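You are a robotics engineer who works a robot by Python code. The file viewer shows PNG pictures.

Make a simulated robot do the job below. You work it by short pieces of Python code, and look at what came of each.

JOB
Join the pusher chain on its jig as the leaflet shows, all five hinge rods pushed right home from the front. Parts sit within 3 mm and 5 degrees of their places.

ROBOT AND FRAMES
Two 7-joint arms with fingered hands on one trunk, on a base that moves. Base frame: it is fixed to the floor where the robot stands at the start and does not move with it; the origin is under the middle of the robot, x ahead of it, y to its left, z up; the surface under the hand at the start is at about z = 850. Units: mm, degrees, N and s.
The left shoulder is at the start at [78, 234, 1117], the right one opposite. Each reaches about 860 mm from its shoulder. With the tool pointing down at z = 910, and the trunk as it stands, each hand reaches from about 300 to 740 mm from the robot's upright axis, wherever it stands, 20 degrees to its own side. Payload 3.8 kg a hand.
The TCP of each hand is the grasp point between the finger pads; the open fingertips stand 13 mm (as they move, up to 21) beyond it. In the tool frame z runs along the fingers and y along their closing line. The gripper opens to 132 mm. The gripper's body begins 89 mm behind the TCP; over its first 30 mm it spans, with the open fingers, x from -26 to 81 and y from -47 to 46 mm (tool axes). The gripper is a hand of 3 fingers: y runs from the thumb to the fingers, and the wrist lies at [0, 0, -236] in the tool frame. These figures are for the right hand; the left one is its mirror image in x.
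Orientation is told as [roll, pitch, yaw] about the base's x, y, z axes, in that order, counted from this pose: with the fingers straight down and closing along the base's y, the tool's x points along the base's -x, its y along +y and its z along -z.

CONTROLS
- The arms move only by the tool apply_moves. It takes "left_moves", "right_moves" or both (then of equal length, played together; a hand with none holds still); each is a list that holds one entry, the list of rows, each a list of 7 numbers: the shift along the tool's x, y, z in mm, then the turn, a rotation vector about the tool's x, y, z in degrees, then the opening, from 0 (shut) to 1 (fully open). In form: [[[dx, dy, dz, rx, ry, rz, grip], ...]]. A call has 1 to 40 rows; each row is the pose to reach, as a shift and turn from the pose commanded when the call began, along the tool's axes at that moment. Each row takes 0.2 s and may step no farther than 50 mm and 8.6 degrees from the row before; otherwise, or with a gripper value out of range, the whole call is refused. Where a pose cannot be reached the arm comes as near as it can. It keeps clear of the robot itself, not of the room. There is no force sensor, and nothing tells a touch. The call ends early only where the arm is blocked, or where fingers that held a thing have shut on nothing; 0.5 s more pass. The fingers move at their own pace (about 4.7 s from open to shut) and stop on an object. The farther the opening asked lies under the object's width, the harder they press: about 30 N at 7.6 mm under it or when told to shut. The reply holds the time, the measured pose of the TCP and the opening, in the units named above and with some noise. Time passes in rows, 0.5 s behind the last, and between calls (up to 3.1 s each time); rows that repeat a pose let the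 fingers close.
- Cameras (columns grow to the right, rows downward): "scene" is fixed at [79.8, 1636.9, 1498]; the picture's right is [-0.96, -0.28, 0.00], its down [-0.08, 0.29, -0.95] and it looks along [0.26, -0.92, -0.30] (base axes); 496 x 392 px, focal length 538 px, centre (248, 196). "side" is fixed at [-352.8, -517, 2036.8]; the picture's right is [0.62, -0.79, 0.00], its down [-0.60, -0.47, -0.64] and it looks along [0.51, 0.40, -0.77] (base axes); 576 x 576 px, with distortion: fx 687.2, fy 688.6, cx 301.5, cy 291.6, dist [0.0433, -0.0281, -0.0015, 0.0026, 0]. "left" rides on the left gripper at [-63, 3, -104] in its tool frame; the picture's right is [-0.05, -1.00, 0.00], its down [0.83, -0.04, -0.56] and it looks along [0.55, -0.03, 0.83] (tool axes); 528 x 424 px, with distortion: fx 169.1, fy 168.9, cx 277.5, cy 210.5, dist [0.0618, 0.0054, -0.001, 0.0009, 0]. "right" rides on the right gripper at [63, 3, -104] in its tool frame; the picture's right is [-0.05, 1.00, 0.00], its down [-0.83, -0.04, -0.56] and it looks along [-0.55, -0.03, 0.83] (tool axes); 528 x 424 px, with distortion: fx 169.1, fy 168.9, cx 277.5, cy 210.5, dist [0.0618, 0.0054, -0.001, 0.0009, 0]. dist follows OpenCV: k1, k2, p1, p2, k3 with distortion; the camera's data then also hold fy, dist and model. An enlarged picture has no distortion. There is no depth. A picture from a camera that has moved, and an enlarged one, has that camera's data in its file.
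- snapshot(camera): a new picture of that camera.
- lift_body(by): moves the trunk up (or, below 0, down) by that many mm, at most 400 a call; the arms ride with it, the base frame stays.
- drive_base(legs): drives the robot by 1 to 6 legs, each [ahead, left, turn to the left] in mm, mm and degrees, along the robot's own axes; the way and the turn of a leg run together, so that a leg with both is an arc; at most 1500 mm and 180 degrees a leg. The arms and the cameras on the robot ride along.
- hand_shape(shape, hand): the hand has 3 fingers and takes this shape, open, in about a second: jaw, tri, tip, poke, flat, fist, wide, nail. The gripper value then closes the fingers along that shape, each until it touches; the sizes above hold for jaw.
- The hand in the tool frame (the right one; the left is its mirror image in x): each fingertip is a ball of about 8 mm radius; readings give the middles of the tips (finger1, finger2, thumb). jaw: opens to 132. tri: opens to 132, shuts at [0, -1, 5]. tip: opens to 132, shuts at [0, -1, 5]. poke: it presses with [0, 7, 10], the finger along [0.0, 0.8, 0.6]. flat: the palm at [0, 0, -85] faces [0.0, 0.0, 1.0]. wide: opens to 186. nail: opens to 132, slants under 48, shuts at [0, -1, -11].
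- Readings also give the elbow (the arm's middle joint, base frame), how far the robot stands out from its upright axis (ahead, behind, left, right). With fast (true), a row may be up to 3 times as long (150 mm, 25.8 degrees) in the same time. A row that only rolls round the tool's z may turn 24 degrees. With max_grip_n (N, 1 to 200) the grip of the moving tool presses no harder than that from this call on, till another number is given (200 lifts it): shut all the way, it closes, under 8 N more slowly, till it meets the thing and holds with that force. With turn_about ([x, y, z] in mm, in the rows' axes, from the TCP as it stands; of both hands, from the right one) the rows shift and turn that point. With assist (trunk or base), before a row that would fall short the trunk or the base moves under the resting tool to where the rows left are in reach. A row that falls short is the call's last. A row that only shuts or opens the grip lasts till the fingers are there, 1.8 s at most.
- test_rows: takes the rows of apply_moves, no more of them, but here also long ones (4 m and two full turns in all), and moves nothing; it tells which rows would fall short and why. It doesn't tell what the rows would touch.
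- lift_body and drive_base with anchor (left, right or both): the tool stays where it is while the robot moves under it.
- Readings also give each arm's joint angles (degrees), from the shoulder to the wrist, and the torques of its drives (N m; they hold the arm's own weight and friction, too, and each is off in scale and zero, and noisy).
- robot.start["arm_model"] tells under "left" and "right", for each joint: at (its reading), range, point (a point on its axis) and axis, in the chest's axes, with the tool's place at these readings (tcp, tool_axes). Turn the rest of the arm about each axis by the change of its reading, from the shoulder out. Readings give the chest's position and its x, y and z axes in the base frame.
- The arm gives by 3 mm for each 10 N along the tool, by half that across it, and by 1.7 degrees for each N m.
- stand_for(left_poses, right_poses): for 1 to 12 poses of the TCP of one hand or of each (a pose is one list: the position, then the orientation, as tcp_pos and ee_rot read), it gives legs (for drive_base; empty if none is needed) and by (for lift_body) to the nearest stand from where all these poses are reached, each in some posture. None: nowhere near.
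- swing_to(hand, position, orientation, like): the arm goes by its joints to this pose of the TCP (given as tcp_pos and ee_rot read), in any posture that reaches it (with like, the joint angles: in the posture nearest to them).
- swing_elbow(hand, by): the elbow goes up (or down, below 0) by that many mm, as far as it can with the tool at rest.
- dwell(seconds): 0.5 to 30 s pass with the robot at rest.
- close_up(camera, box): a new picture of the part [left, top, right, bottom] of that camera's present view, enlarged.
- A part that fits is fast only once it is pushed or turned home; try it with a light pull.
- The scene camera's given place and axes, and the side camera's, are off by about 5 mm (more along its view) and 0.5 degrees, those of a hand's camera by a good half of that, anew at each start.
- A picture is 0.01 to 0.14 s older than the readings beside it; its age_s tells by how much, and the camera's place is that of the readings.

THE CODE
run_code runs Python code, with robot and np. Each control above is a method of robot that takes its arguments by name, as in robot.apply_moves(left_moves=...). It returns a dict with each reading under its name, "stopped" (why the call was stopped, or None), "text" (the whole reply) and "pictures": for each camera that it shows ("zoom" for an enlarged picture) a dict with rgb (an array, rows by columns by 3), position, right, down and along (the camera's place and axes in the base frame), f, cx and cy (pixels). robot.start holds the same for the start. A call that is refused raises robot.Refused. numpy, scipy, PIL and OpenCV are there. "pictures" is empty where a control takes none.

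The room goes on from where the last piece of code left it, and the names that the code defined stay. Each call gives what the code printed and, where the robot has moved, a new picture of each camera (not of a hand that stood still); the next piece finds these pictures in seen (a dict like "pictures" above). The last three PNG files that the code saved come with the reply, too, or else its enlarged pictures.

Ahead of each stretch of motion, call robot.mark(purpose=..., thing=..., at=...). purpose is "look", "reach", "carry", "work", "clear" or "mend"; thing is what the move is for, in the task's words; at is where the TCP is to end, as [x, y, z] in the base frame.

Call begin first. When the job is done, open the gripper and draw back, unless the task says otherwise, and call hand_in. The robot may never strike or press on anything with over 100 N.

Request:
begin()

```text
The code runs in /workdir/runs/start0.
time: 0.0
left_tcp_pos: [466.8, 196.5, 1080.3]
left_ee_rot: [0.1, 0.0, 0.0]
left_opening: 131.8
left_shape: jaw
left_fingertips: [[-12.0, 73.8, 4.5], [12.4, 73.9, 4.8], [-0.2, -74.5, 4.3]]
left_joint angles: [116.2, 69.5, -57.7, 101.3, -70.7, 110.1, -26.4]
left_joint torques: [15.08, 4.73, 4.08, -0.62, 0.04, -0.17, 0.21]
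left_elbow: [316.3, 431.6, 1206.8]
right_tcp_pos: [395.6, -192.1, 1121.8]
right_ee_rot: [0.0, 0.0, 0.0]
right_opening: 131.8
right_shape: jaw
right_fingertips: [[11.3, 73.8, 5.3], [-11.4, 73.7, 5.0], [-0.3, -75.0, 3.7]]
right_joint angles: [118.0, 72.1, -48.8, 111.0, 119.3, -115.2, -14.1]
right_joint torques: [12.59, 1.21, 4.91, -1.17, -0.18, -0.12, 0.05]
right_elbow: [309.8, -442.4, 1217.1]
trunk travel left (down, up): [-405.0, 76.0]
robot x, y, heading: [0.1, -4.1, 0.2]
stands out: [555.0, 280.0, 502.0, 512.0]
chest position: [30.7, -0.3, 1106.9]
chest axes: [[0.9198, 0.0, -0.3924], [0.0, 1.0, 0.0], [0.3924, 0.0, 0.9198]]
at 0 s; pictures: scene, right, left, side
```

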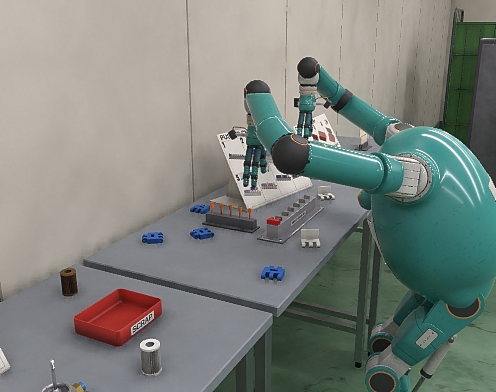

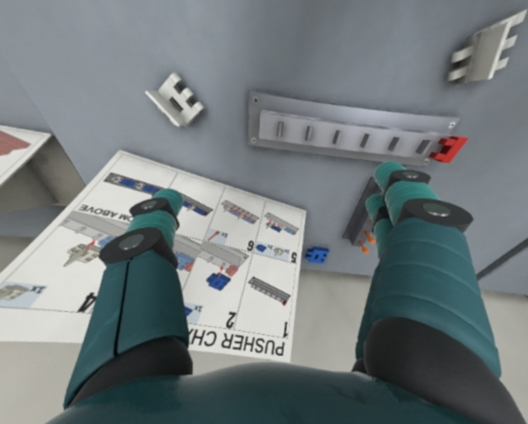

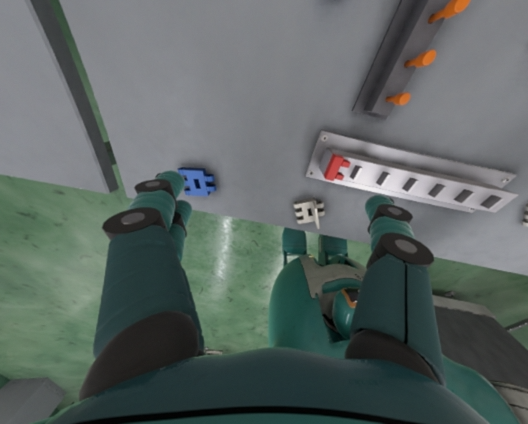

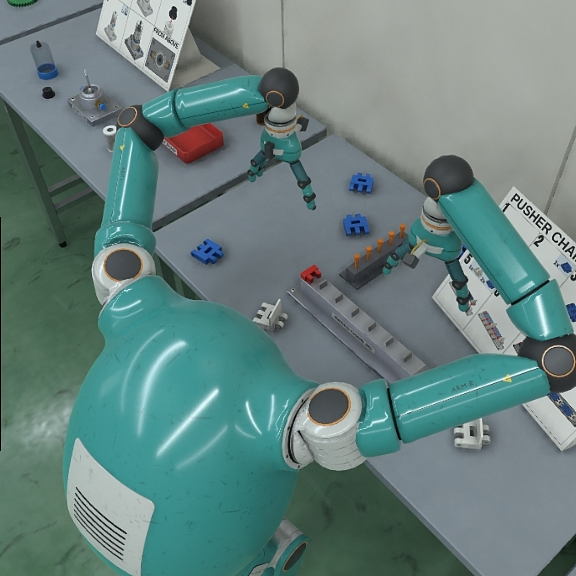

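```python
from PIL import Image
import cv2
print(robot.start.keys())
for k,v in robot.start['pictures'].items():
    print(k,{a:b for a,b in v.items() if a!='rgb'})
print(robot.start['arm_model'])
def cu(cam,box,name,rot=False):
    r=robot.close_up(camera=cam,box=box)
    p=r['pictures']['zoom']
    im=p['rgb']
    print(name,im.shape,{a:b for a,b in p.items() if a!='rgb'})
    Image.fromarray(im[::-1,::-1] if rot else im).save(name+'.png')
    return p
a=cu('right',[0,130,320,380],'a',True)
b=cu('side',[416,170,576,460],'b')
c=cu('scene',[190,110,350,250],'c')
```

```text
dict_keys(['stopped', 'text', 'time', 'left_tcp_pos', 'left_ee_rot', 'left_opening', 'left_shape', 'left_fingertips', 'left_joint angles', 'left_joint torques', 'left_elbow', 'right_tcp_pos', 'right_ee_rot', 'right_opening', 'right_shape', 'right_fingertips', 'right_joint angles', 'right_joint torques', 'right_elbow', 'trunk travel left (down, up)', 'robot x, y, heading', 'stands out', 'chest position', 'chest axes', 'pictures', 'arm_model'])
scene {'position': array([  79.8, 1636.9, 1498. ]), 'right': array([-0.9614, -0.275 ,  0.    ]), 'down': array([-0.0832,  0.2909, -0.9531]), 'along': array([ 0.2621, -0.9164, -0.3025]), 'f': 538.5, 'cx': 248.0, 'cy': 196.0, 'age_s': 0.042}
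right {'position': array([ 331.8, -188.6, 1225.9]), 'right': array([5.230e-02, 9.986e-01, 9.000e-04]), 'down': array([ 0.831 , -0.044 ,  0.5546]), 'along': array([ 0.5538, -0.0282, -0.8321]), 'f': 169.1, 'cx': 277.5, 'cy': 210.5, 'fy': 168.9, 'dist': array([ 0.0618,  0.0054, -0.001 ,  0.0009,  0.    ]), 'model': 'radial', 'age_s': 0.031}
left {'position': array([ 529.3,  197.6, 1185.2]), 'right': array([ 0.0524, -0.9986,  0.0011]), 'down': array([-0.8304, -0.0429,  0.5556]), 'along': array([-0.5547, -0.03  , -0.8315]), 'f': 169.1, 'cx': 277.5, 'cy': 210.5, 'fy': 168.9, 'dist': array([ 0.0618,  0.0054, -0.001 ,  0.0009,  0.    ]), 'model': 'radial', 'age_s': 0.024}
side {'position': array([-352.8, -517. , 2036.8]), 'right': array([ 0.619 , -0.7854,  0.    ]), 'down': array([-0.601 , -0.4736, -0.6438]), 'along': array([ 0.5057,  0.3985, -0.7652]), 'f': 687.2, 'cx': 301.5, 'cy': 291.6, 'fy': 688.6, 'dist': array([ 0.0433, -0.0281, -0.0015,  0.0026,  0.    ]), 'model': 'radial', 'age_s': 0.027}
{'left': {'at': [116.16, 69.47, -57.67, 101.27, -70.74, 110.06, -26.42], 'range': [[-66.0, 170.0], [-23.0, 147.0], [-147.0, 147.0], [2.0, 144.0], [-164.0, 164.0], [-115.0, 115.0], [-172.0, 172.0]], 'point': [[20.0, 173.9, 0.0], [38.3, 234.2, 28.1], [91.4, 299.6, 75.6], [226.1, 430.8, 203.9], [267.9, 366.1, 267.3], [318.5, 195.9, 364.4], [340.1, 195.9, 313.8]], 'axis': [[0.0, -0.9553, -0.2955], [-0.4409, -0.2652, 0.8575], [-0.5491, -0.676, -0.4915], [0.7523, -0.1435, -0.643], [-0.2498, 0.841, -0.48], [0.8237, 0.4452, 0.3512], [-0.3925, 0.0004, 0.9198]], 'slides': [False, False, False, False, False, False, False], 'tcp': [411.2, 195.8, 147.0], 'tool_axes': [[-0.9198, -0.0003, -0.3925], [-0.0001, 1.0, -0.0005], [0.3925, -0.0004, -0.9198]]}, 'right': {'at': [118.02, 72.09, -48.79, 110.98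, 119.27, -115.17, -14.11], 'range': [[-66.0, 170.0], [-23.0, 147.0], [-147.0, 147.0], [2.0, 144.0], [-164.0, 164.0], [-115.0, 115.0], [-172.0, 172.0]], 'point': [[20.0, -173.9, 0.0], [38.0, -234.1, 28.6], [87.1, -301.9, 77.0], [208.6, -440.5, 210.6], [228.6, -369.2, 277.4], [235.9, -191.6, 374.2], [257.5, -191.6, 323.6]], 'axis': [[0.0, -0.9553, 0.2955], [0.4698, -0.2609, -0.8434], [0.5076, -0.7018, 0.4998], [-0.8293, -0.2405, 0.5045], [0.0365, 0.8774, 0.4784], [0.8919, -0.2445, 0.3804], [0.3924, 0.0005, -0.9198]], 'slides': [False, False, False, False, False, False, False], 'tcp': [328.7, -191.5, 156.8], 'tool_axes': [[-0.9198, 0.0007, -0.3924], [0.0005, 1.0, 0.0007], [0.3924, 0.0005, -0.9198]]}}
a (425, 528, 3) {'position': array([ 331.8, -188.6, 1225.9]), 'right': array([5.230e-02, 9.986e-01, 9.000e-04]), 'down': array([ 0.831 , -0.044 ,  0.5546]), 'along': array([ 0.5538, -0.0282, -0.8321]), 'f': 300.7, 'cx': 441.2, 'cy': 140.5, 'age_s': 0.031}
b (576, 576, 3) {'position': array([-352.8, -517. , 2036.8]), 'right': array([ 0.619 , -0.7854,  0.    ]), 'down': array([-0.601 , -0.4736, -0.6438]), 'along': array([ 0.5057,  0.3985, -0.7652]), 'f': 1372.9, 'cx': -23.8, 'cy': 241.3, 'age_s': 0.027}
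c (392, 496, 3) {'position': array([  79.8, 1636.9, 1498. ]), 'right': array([-0.9614, -0.275 ,  0.    ]), 'down': array([-0.0832,  0.2909, -0.9531]), 'along': array([ 0.2621, -0.9164, -0.3025]), 'f': 1507.8, 'cx': 186.4, 'cy': 240.8, 'age_s': 0.042}
at 0 s; pictures: a.png, b.png, c.png
```

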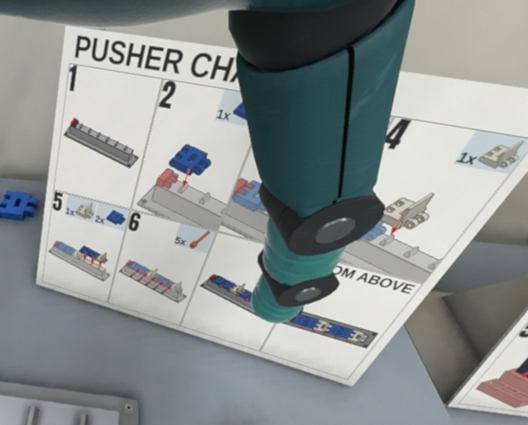

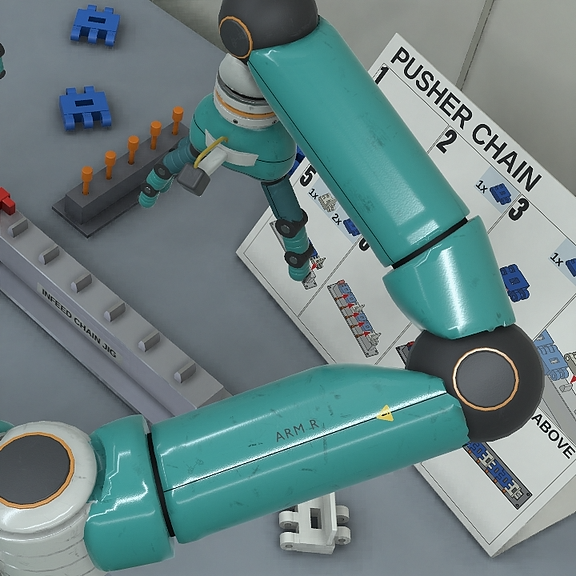

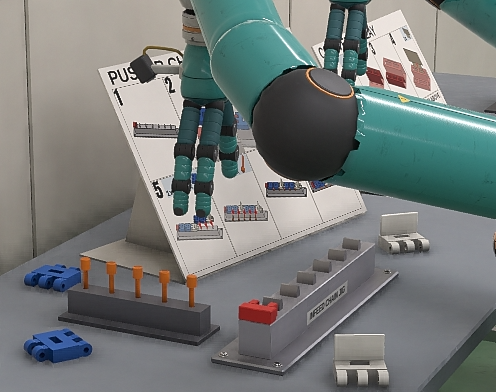

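```python
def cu(cam,box,name,rot=False,scale=2,quiet=True):
    r=robot.close_up(camera=cam,box=box)
    p=r['pictures']['zoom']
    im=p['rgb']
    if not quiet: print(name,im.shape,{a:b for a,b in p.items() if a!='rgb'})
    im=im[::-1,::-1] if rot else im
    im=cv2.resize(im,None,fx=scale,fy=scale,interpolation=cv2.INTER_CUBIC)
    Image.fromarray(im).save(name+'.png')
    return p
a=cu('right',[205,185,310,265],'a',True)
b=cu('right',[95,150,220,235],'b',True)
c=cu('right',[170,235,300,335],'c',True)
```

```text
at 0 s; pictures: a.png, b.png, c.png
```

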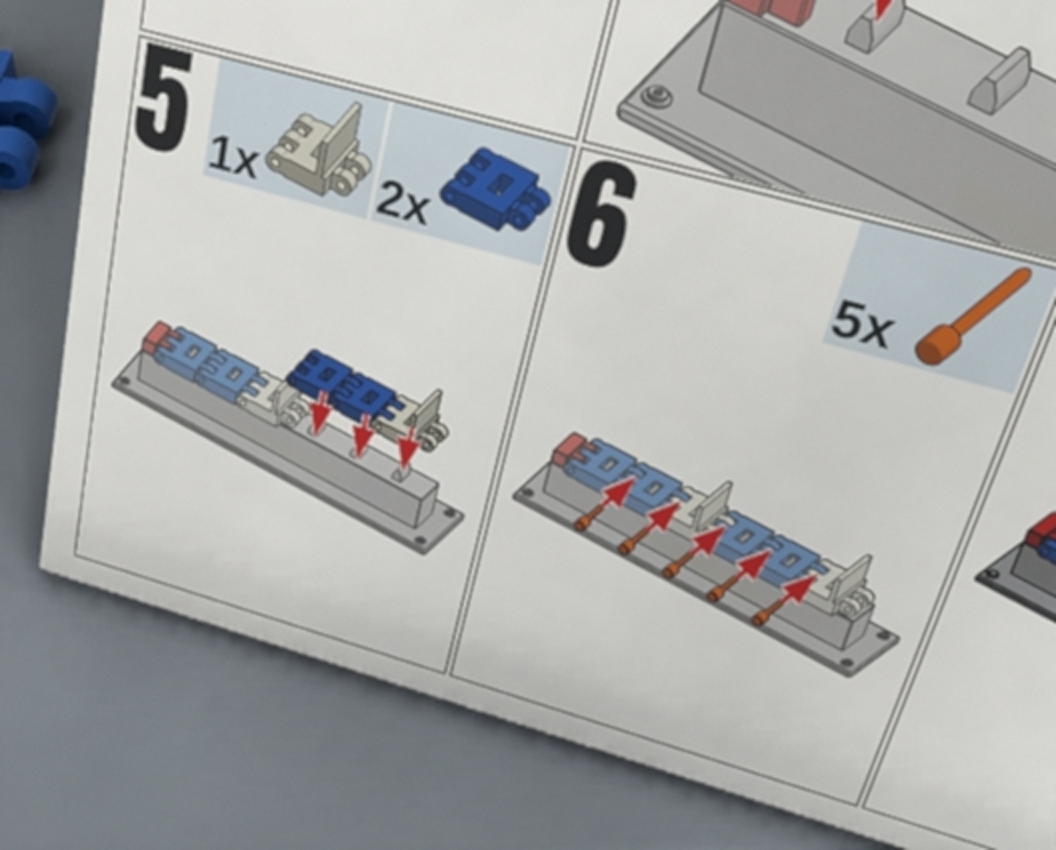

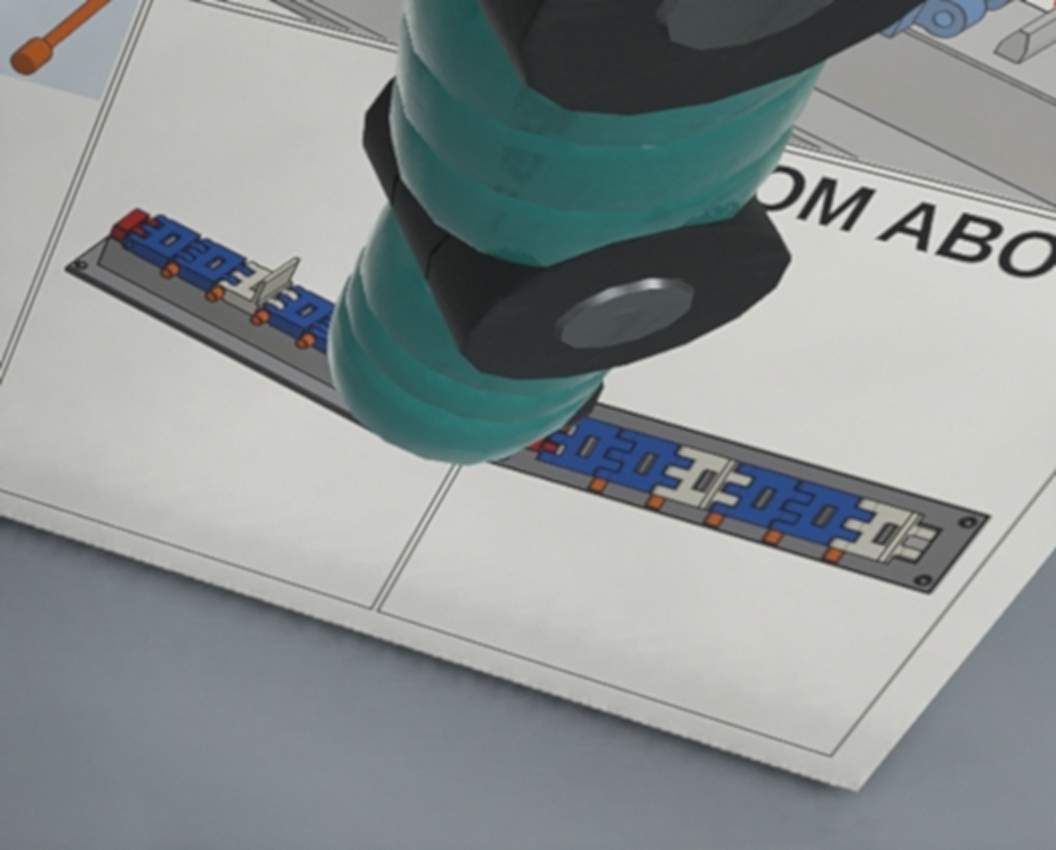

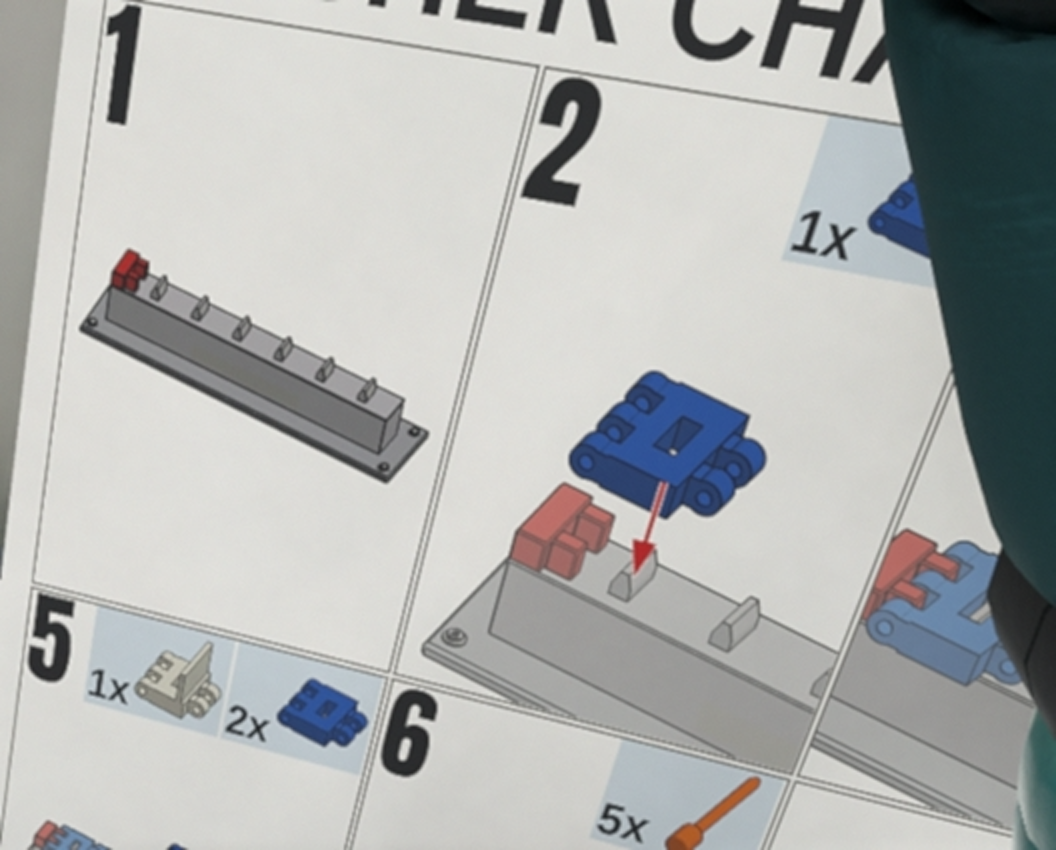

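```python
a=cu('right',[0,200,130,320],'a',True)
b=cu('right',[100,160,170,205],'b',True)
c=cu('side',[530,380,576,440],'c')
```

```text
at 0 s; pictures: a.png, b.png, c.png
```

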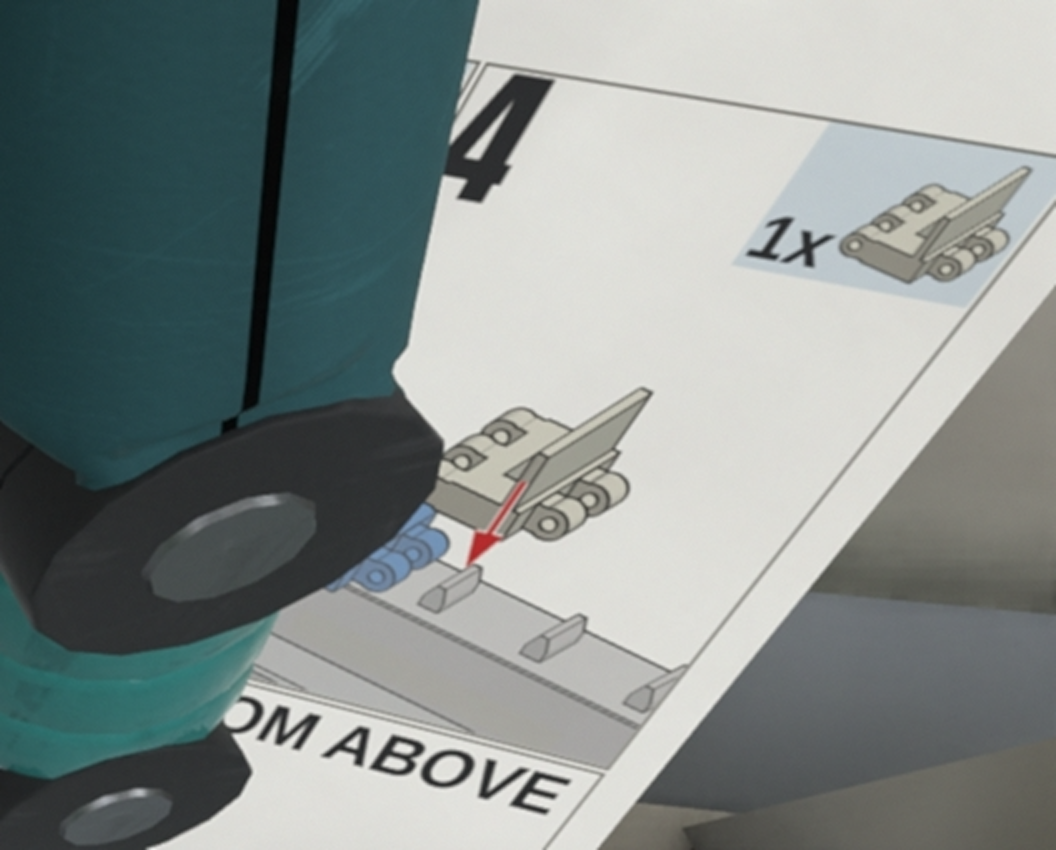

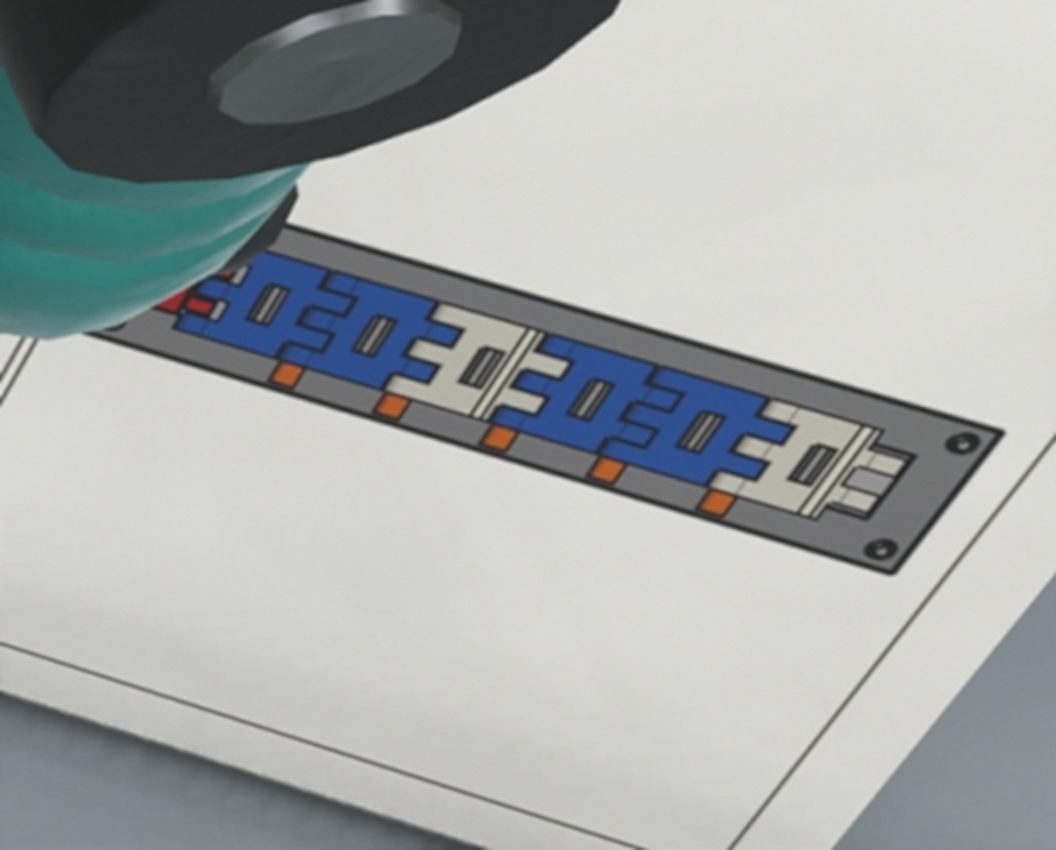

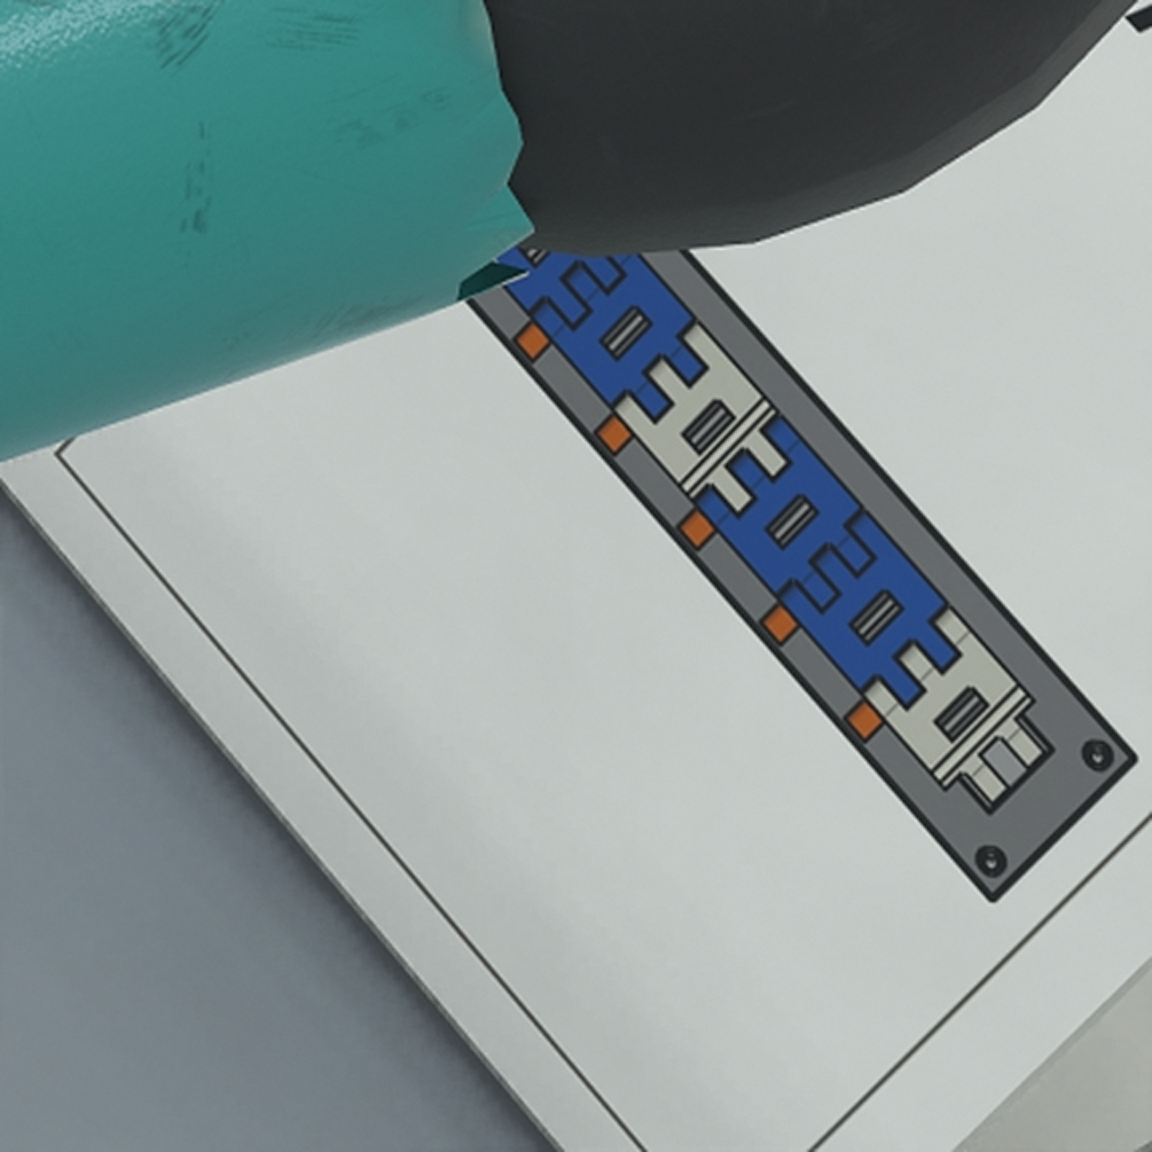

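```python
s1=cu('side',[270,250,370,350],'a')
s2=cu('side',[345,300,445,400],'b')
s3=cu('side',[325,200,425,300],'c')
```

```text
at 0 s; pictures: a.png, b.png, c.png
```

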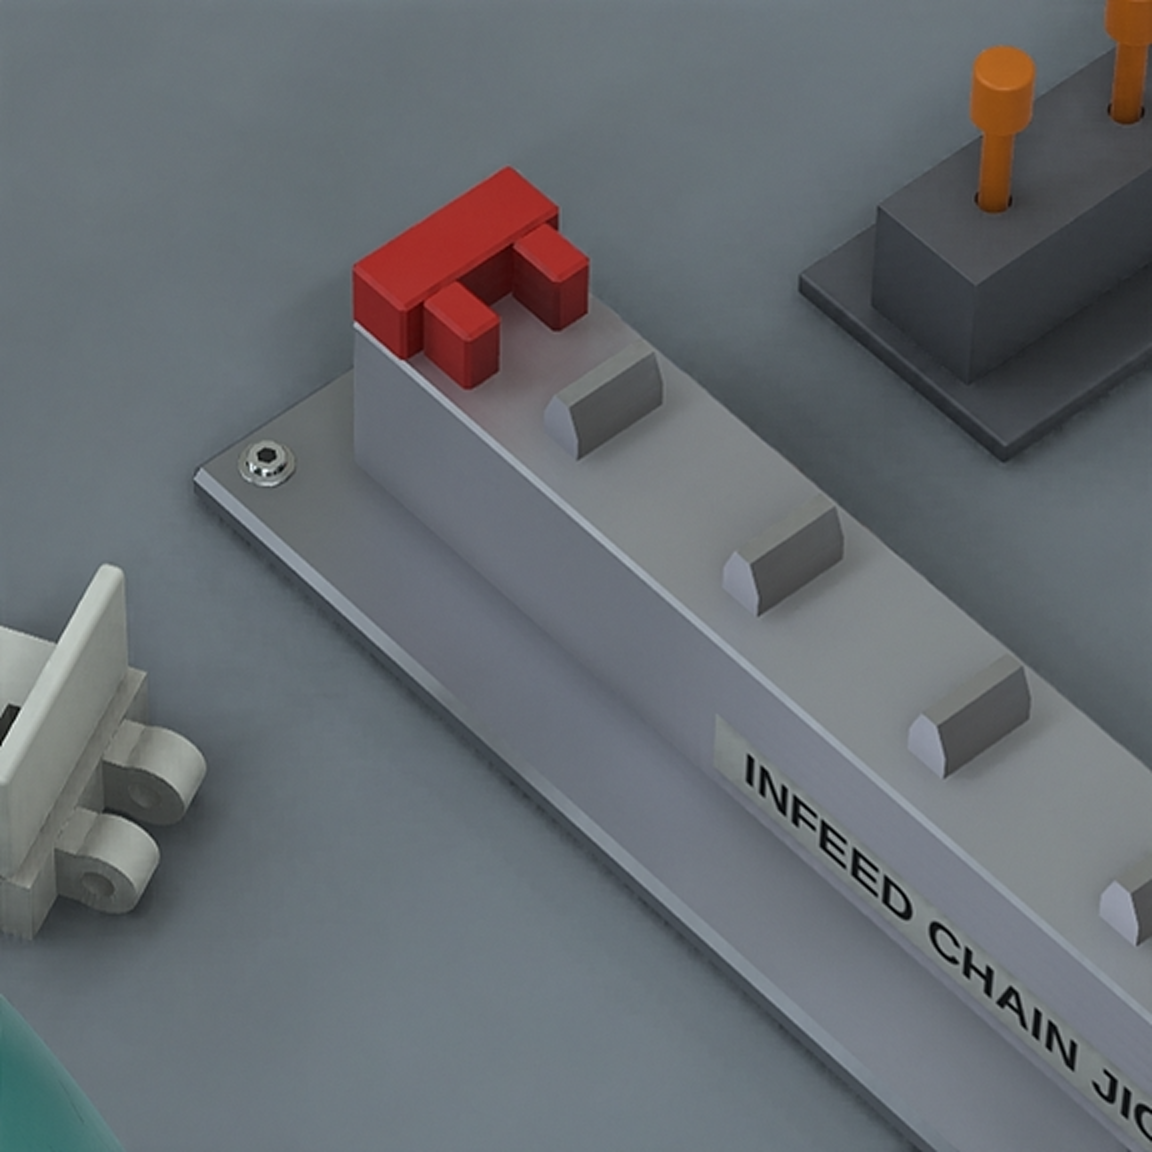

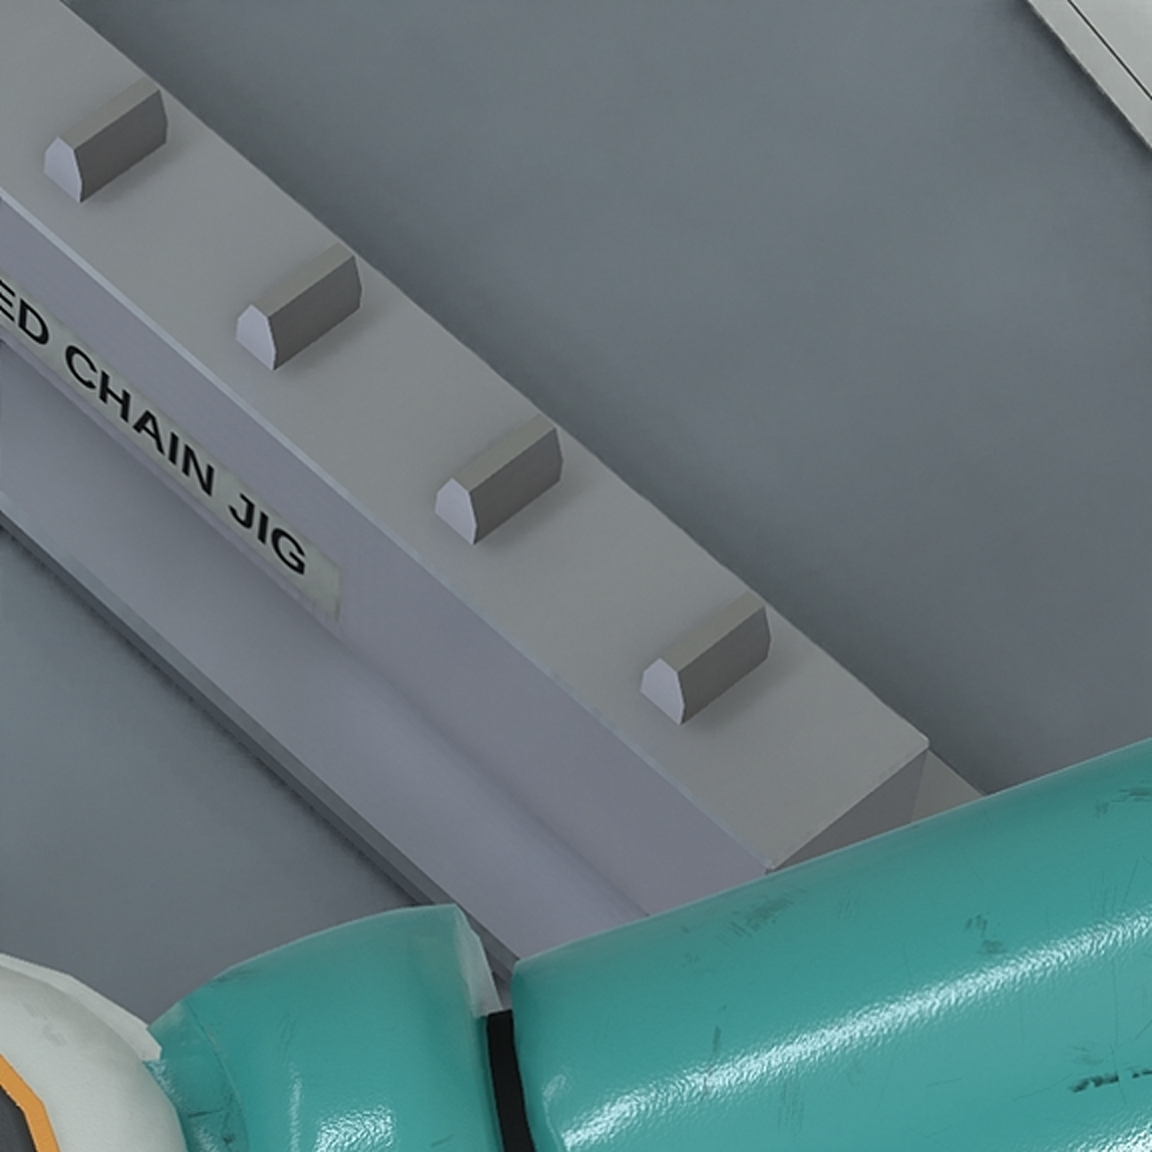

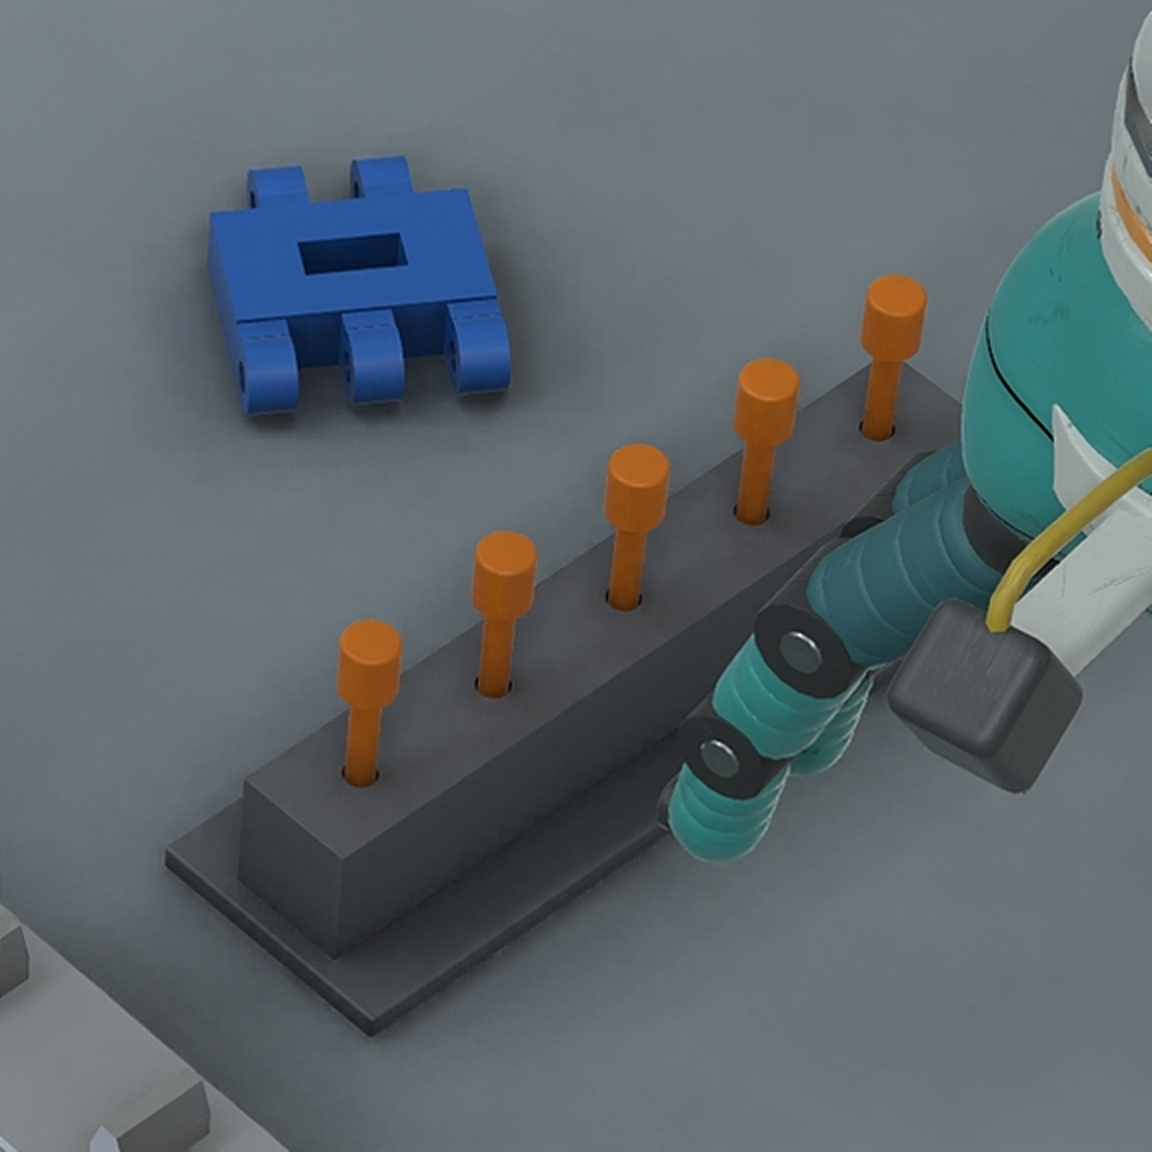

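```python
l1=cu('left',[290,115,420,219],'a')
l2=cu('left',[400,135,528,238],'b')
c1=cu('scene',[250,180,335,250],'c')
```

```text
at 0 s; pictures: a.png, b.png, c.png
```

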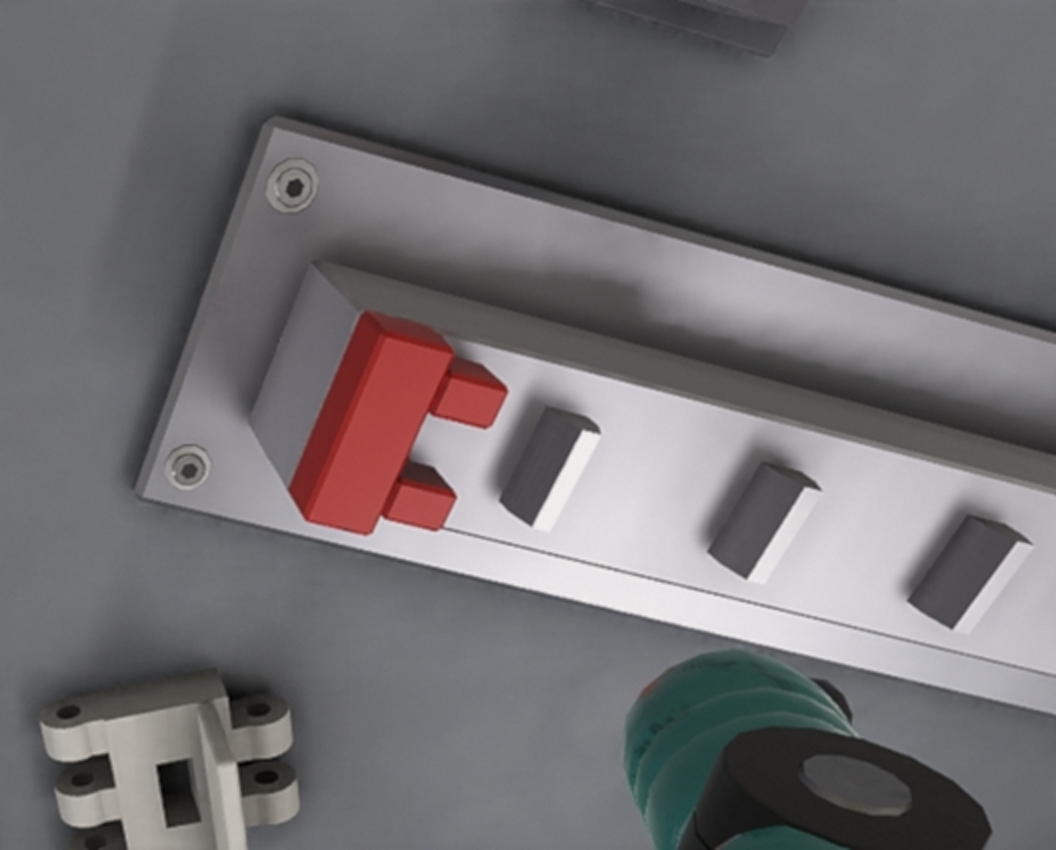

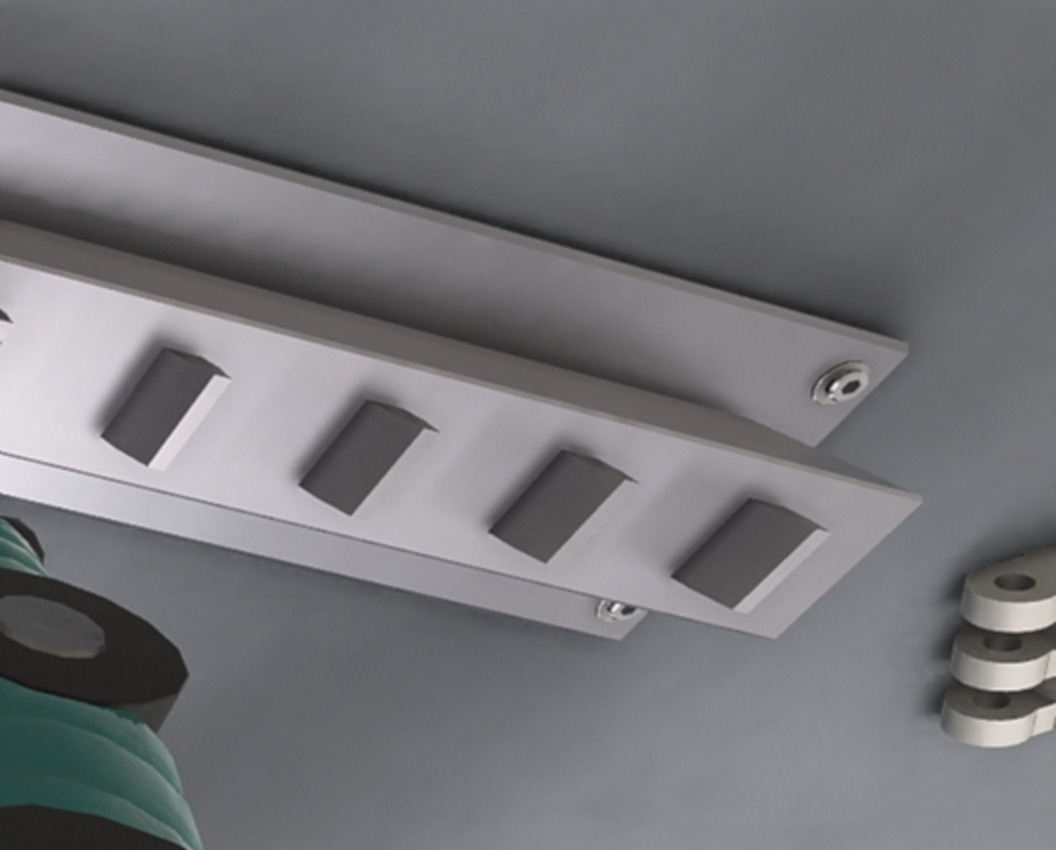

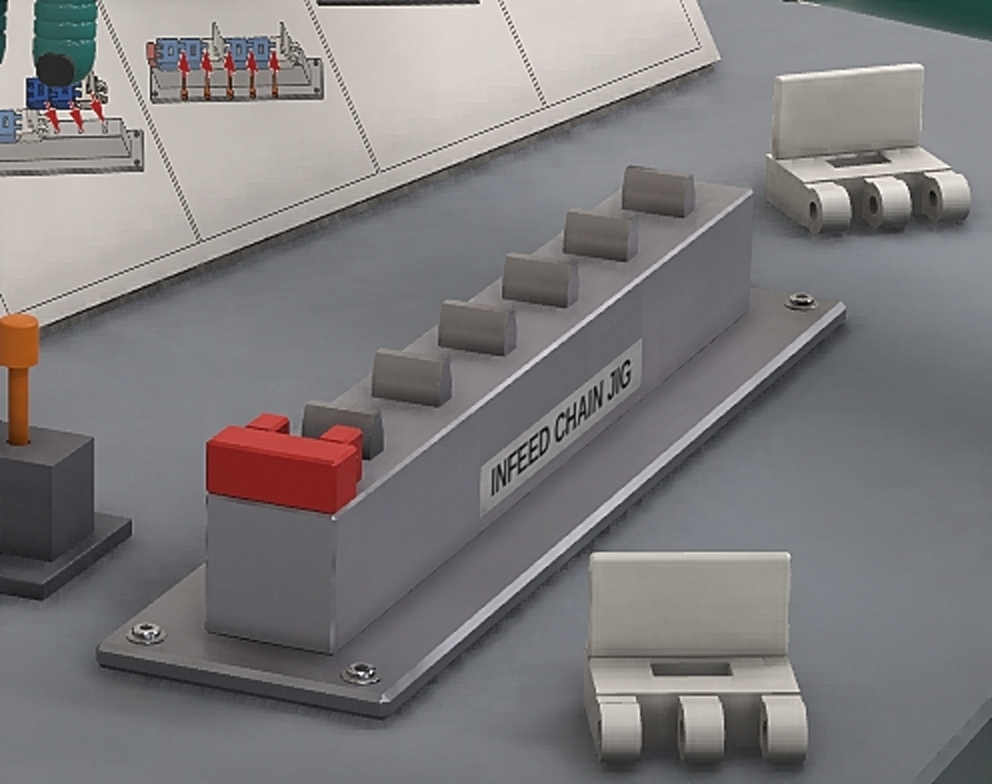

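```python
r1=cu('right',[360,85,480,181],'a')
r2=cu('right',[240,75,360,171],'b')
c2=cu('scene',[180,180,265,250],'c')
```

```text
at 0 s; pictures: a.png, b.png, c.png
```

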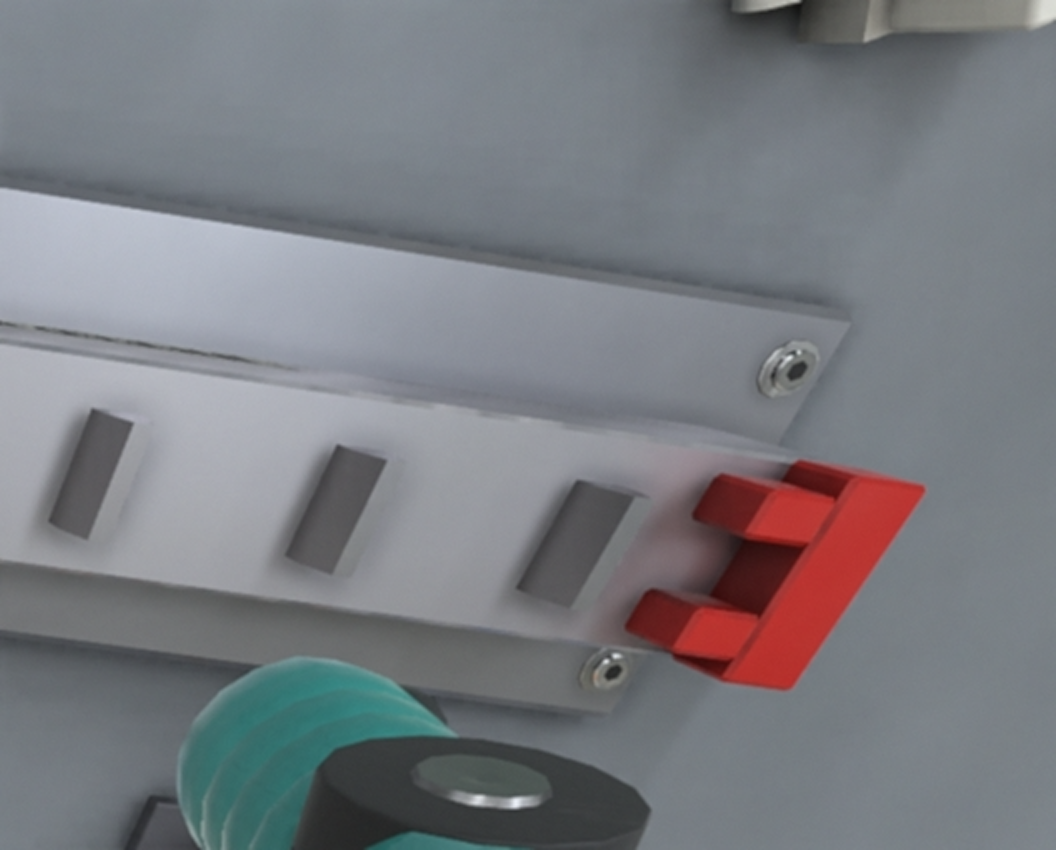

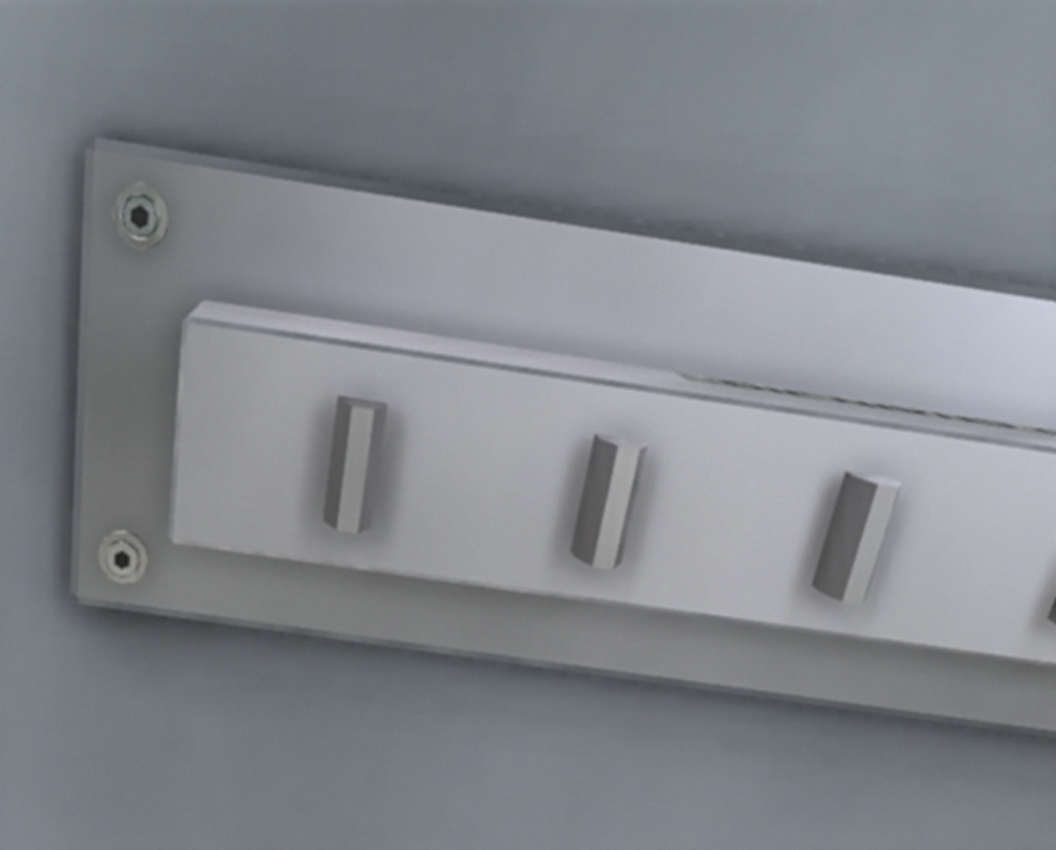

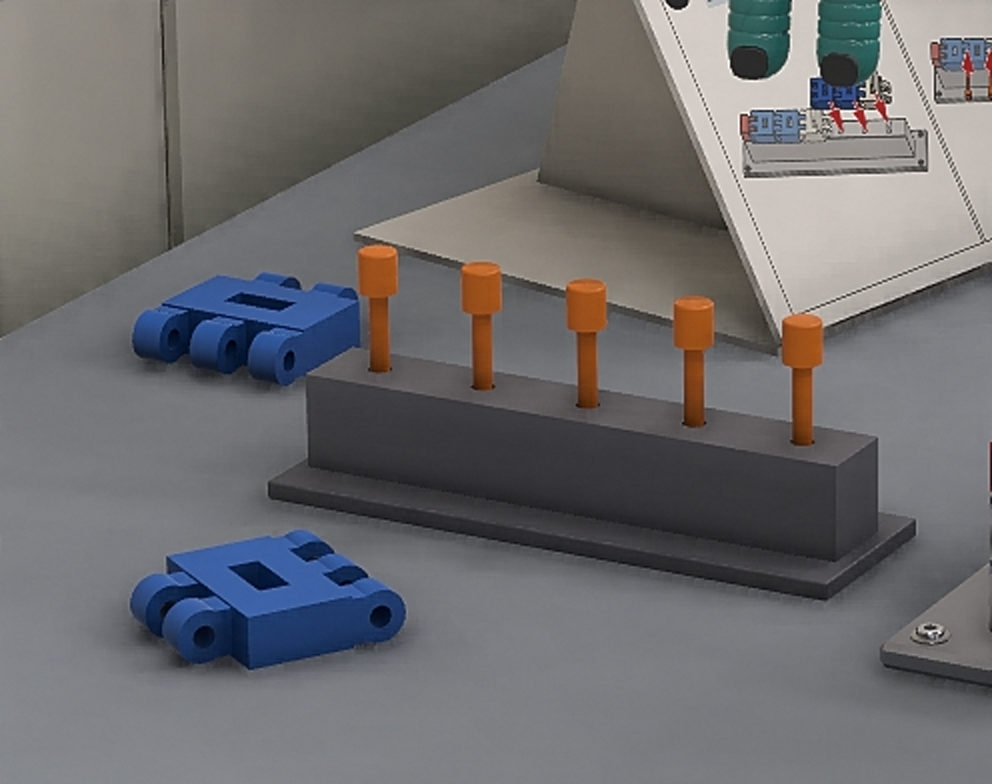

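```python
s4=cu('side',[315,150,411,246],'a')
s5=cu('side',[160,205,256,301],'b')
s6=cu('side',[425,385,521,481],'c')
```

```text
at 0 s; pictures: a.png, b.png, c.png
```

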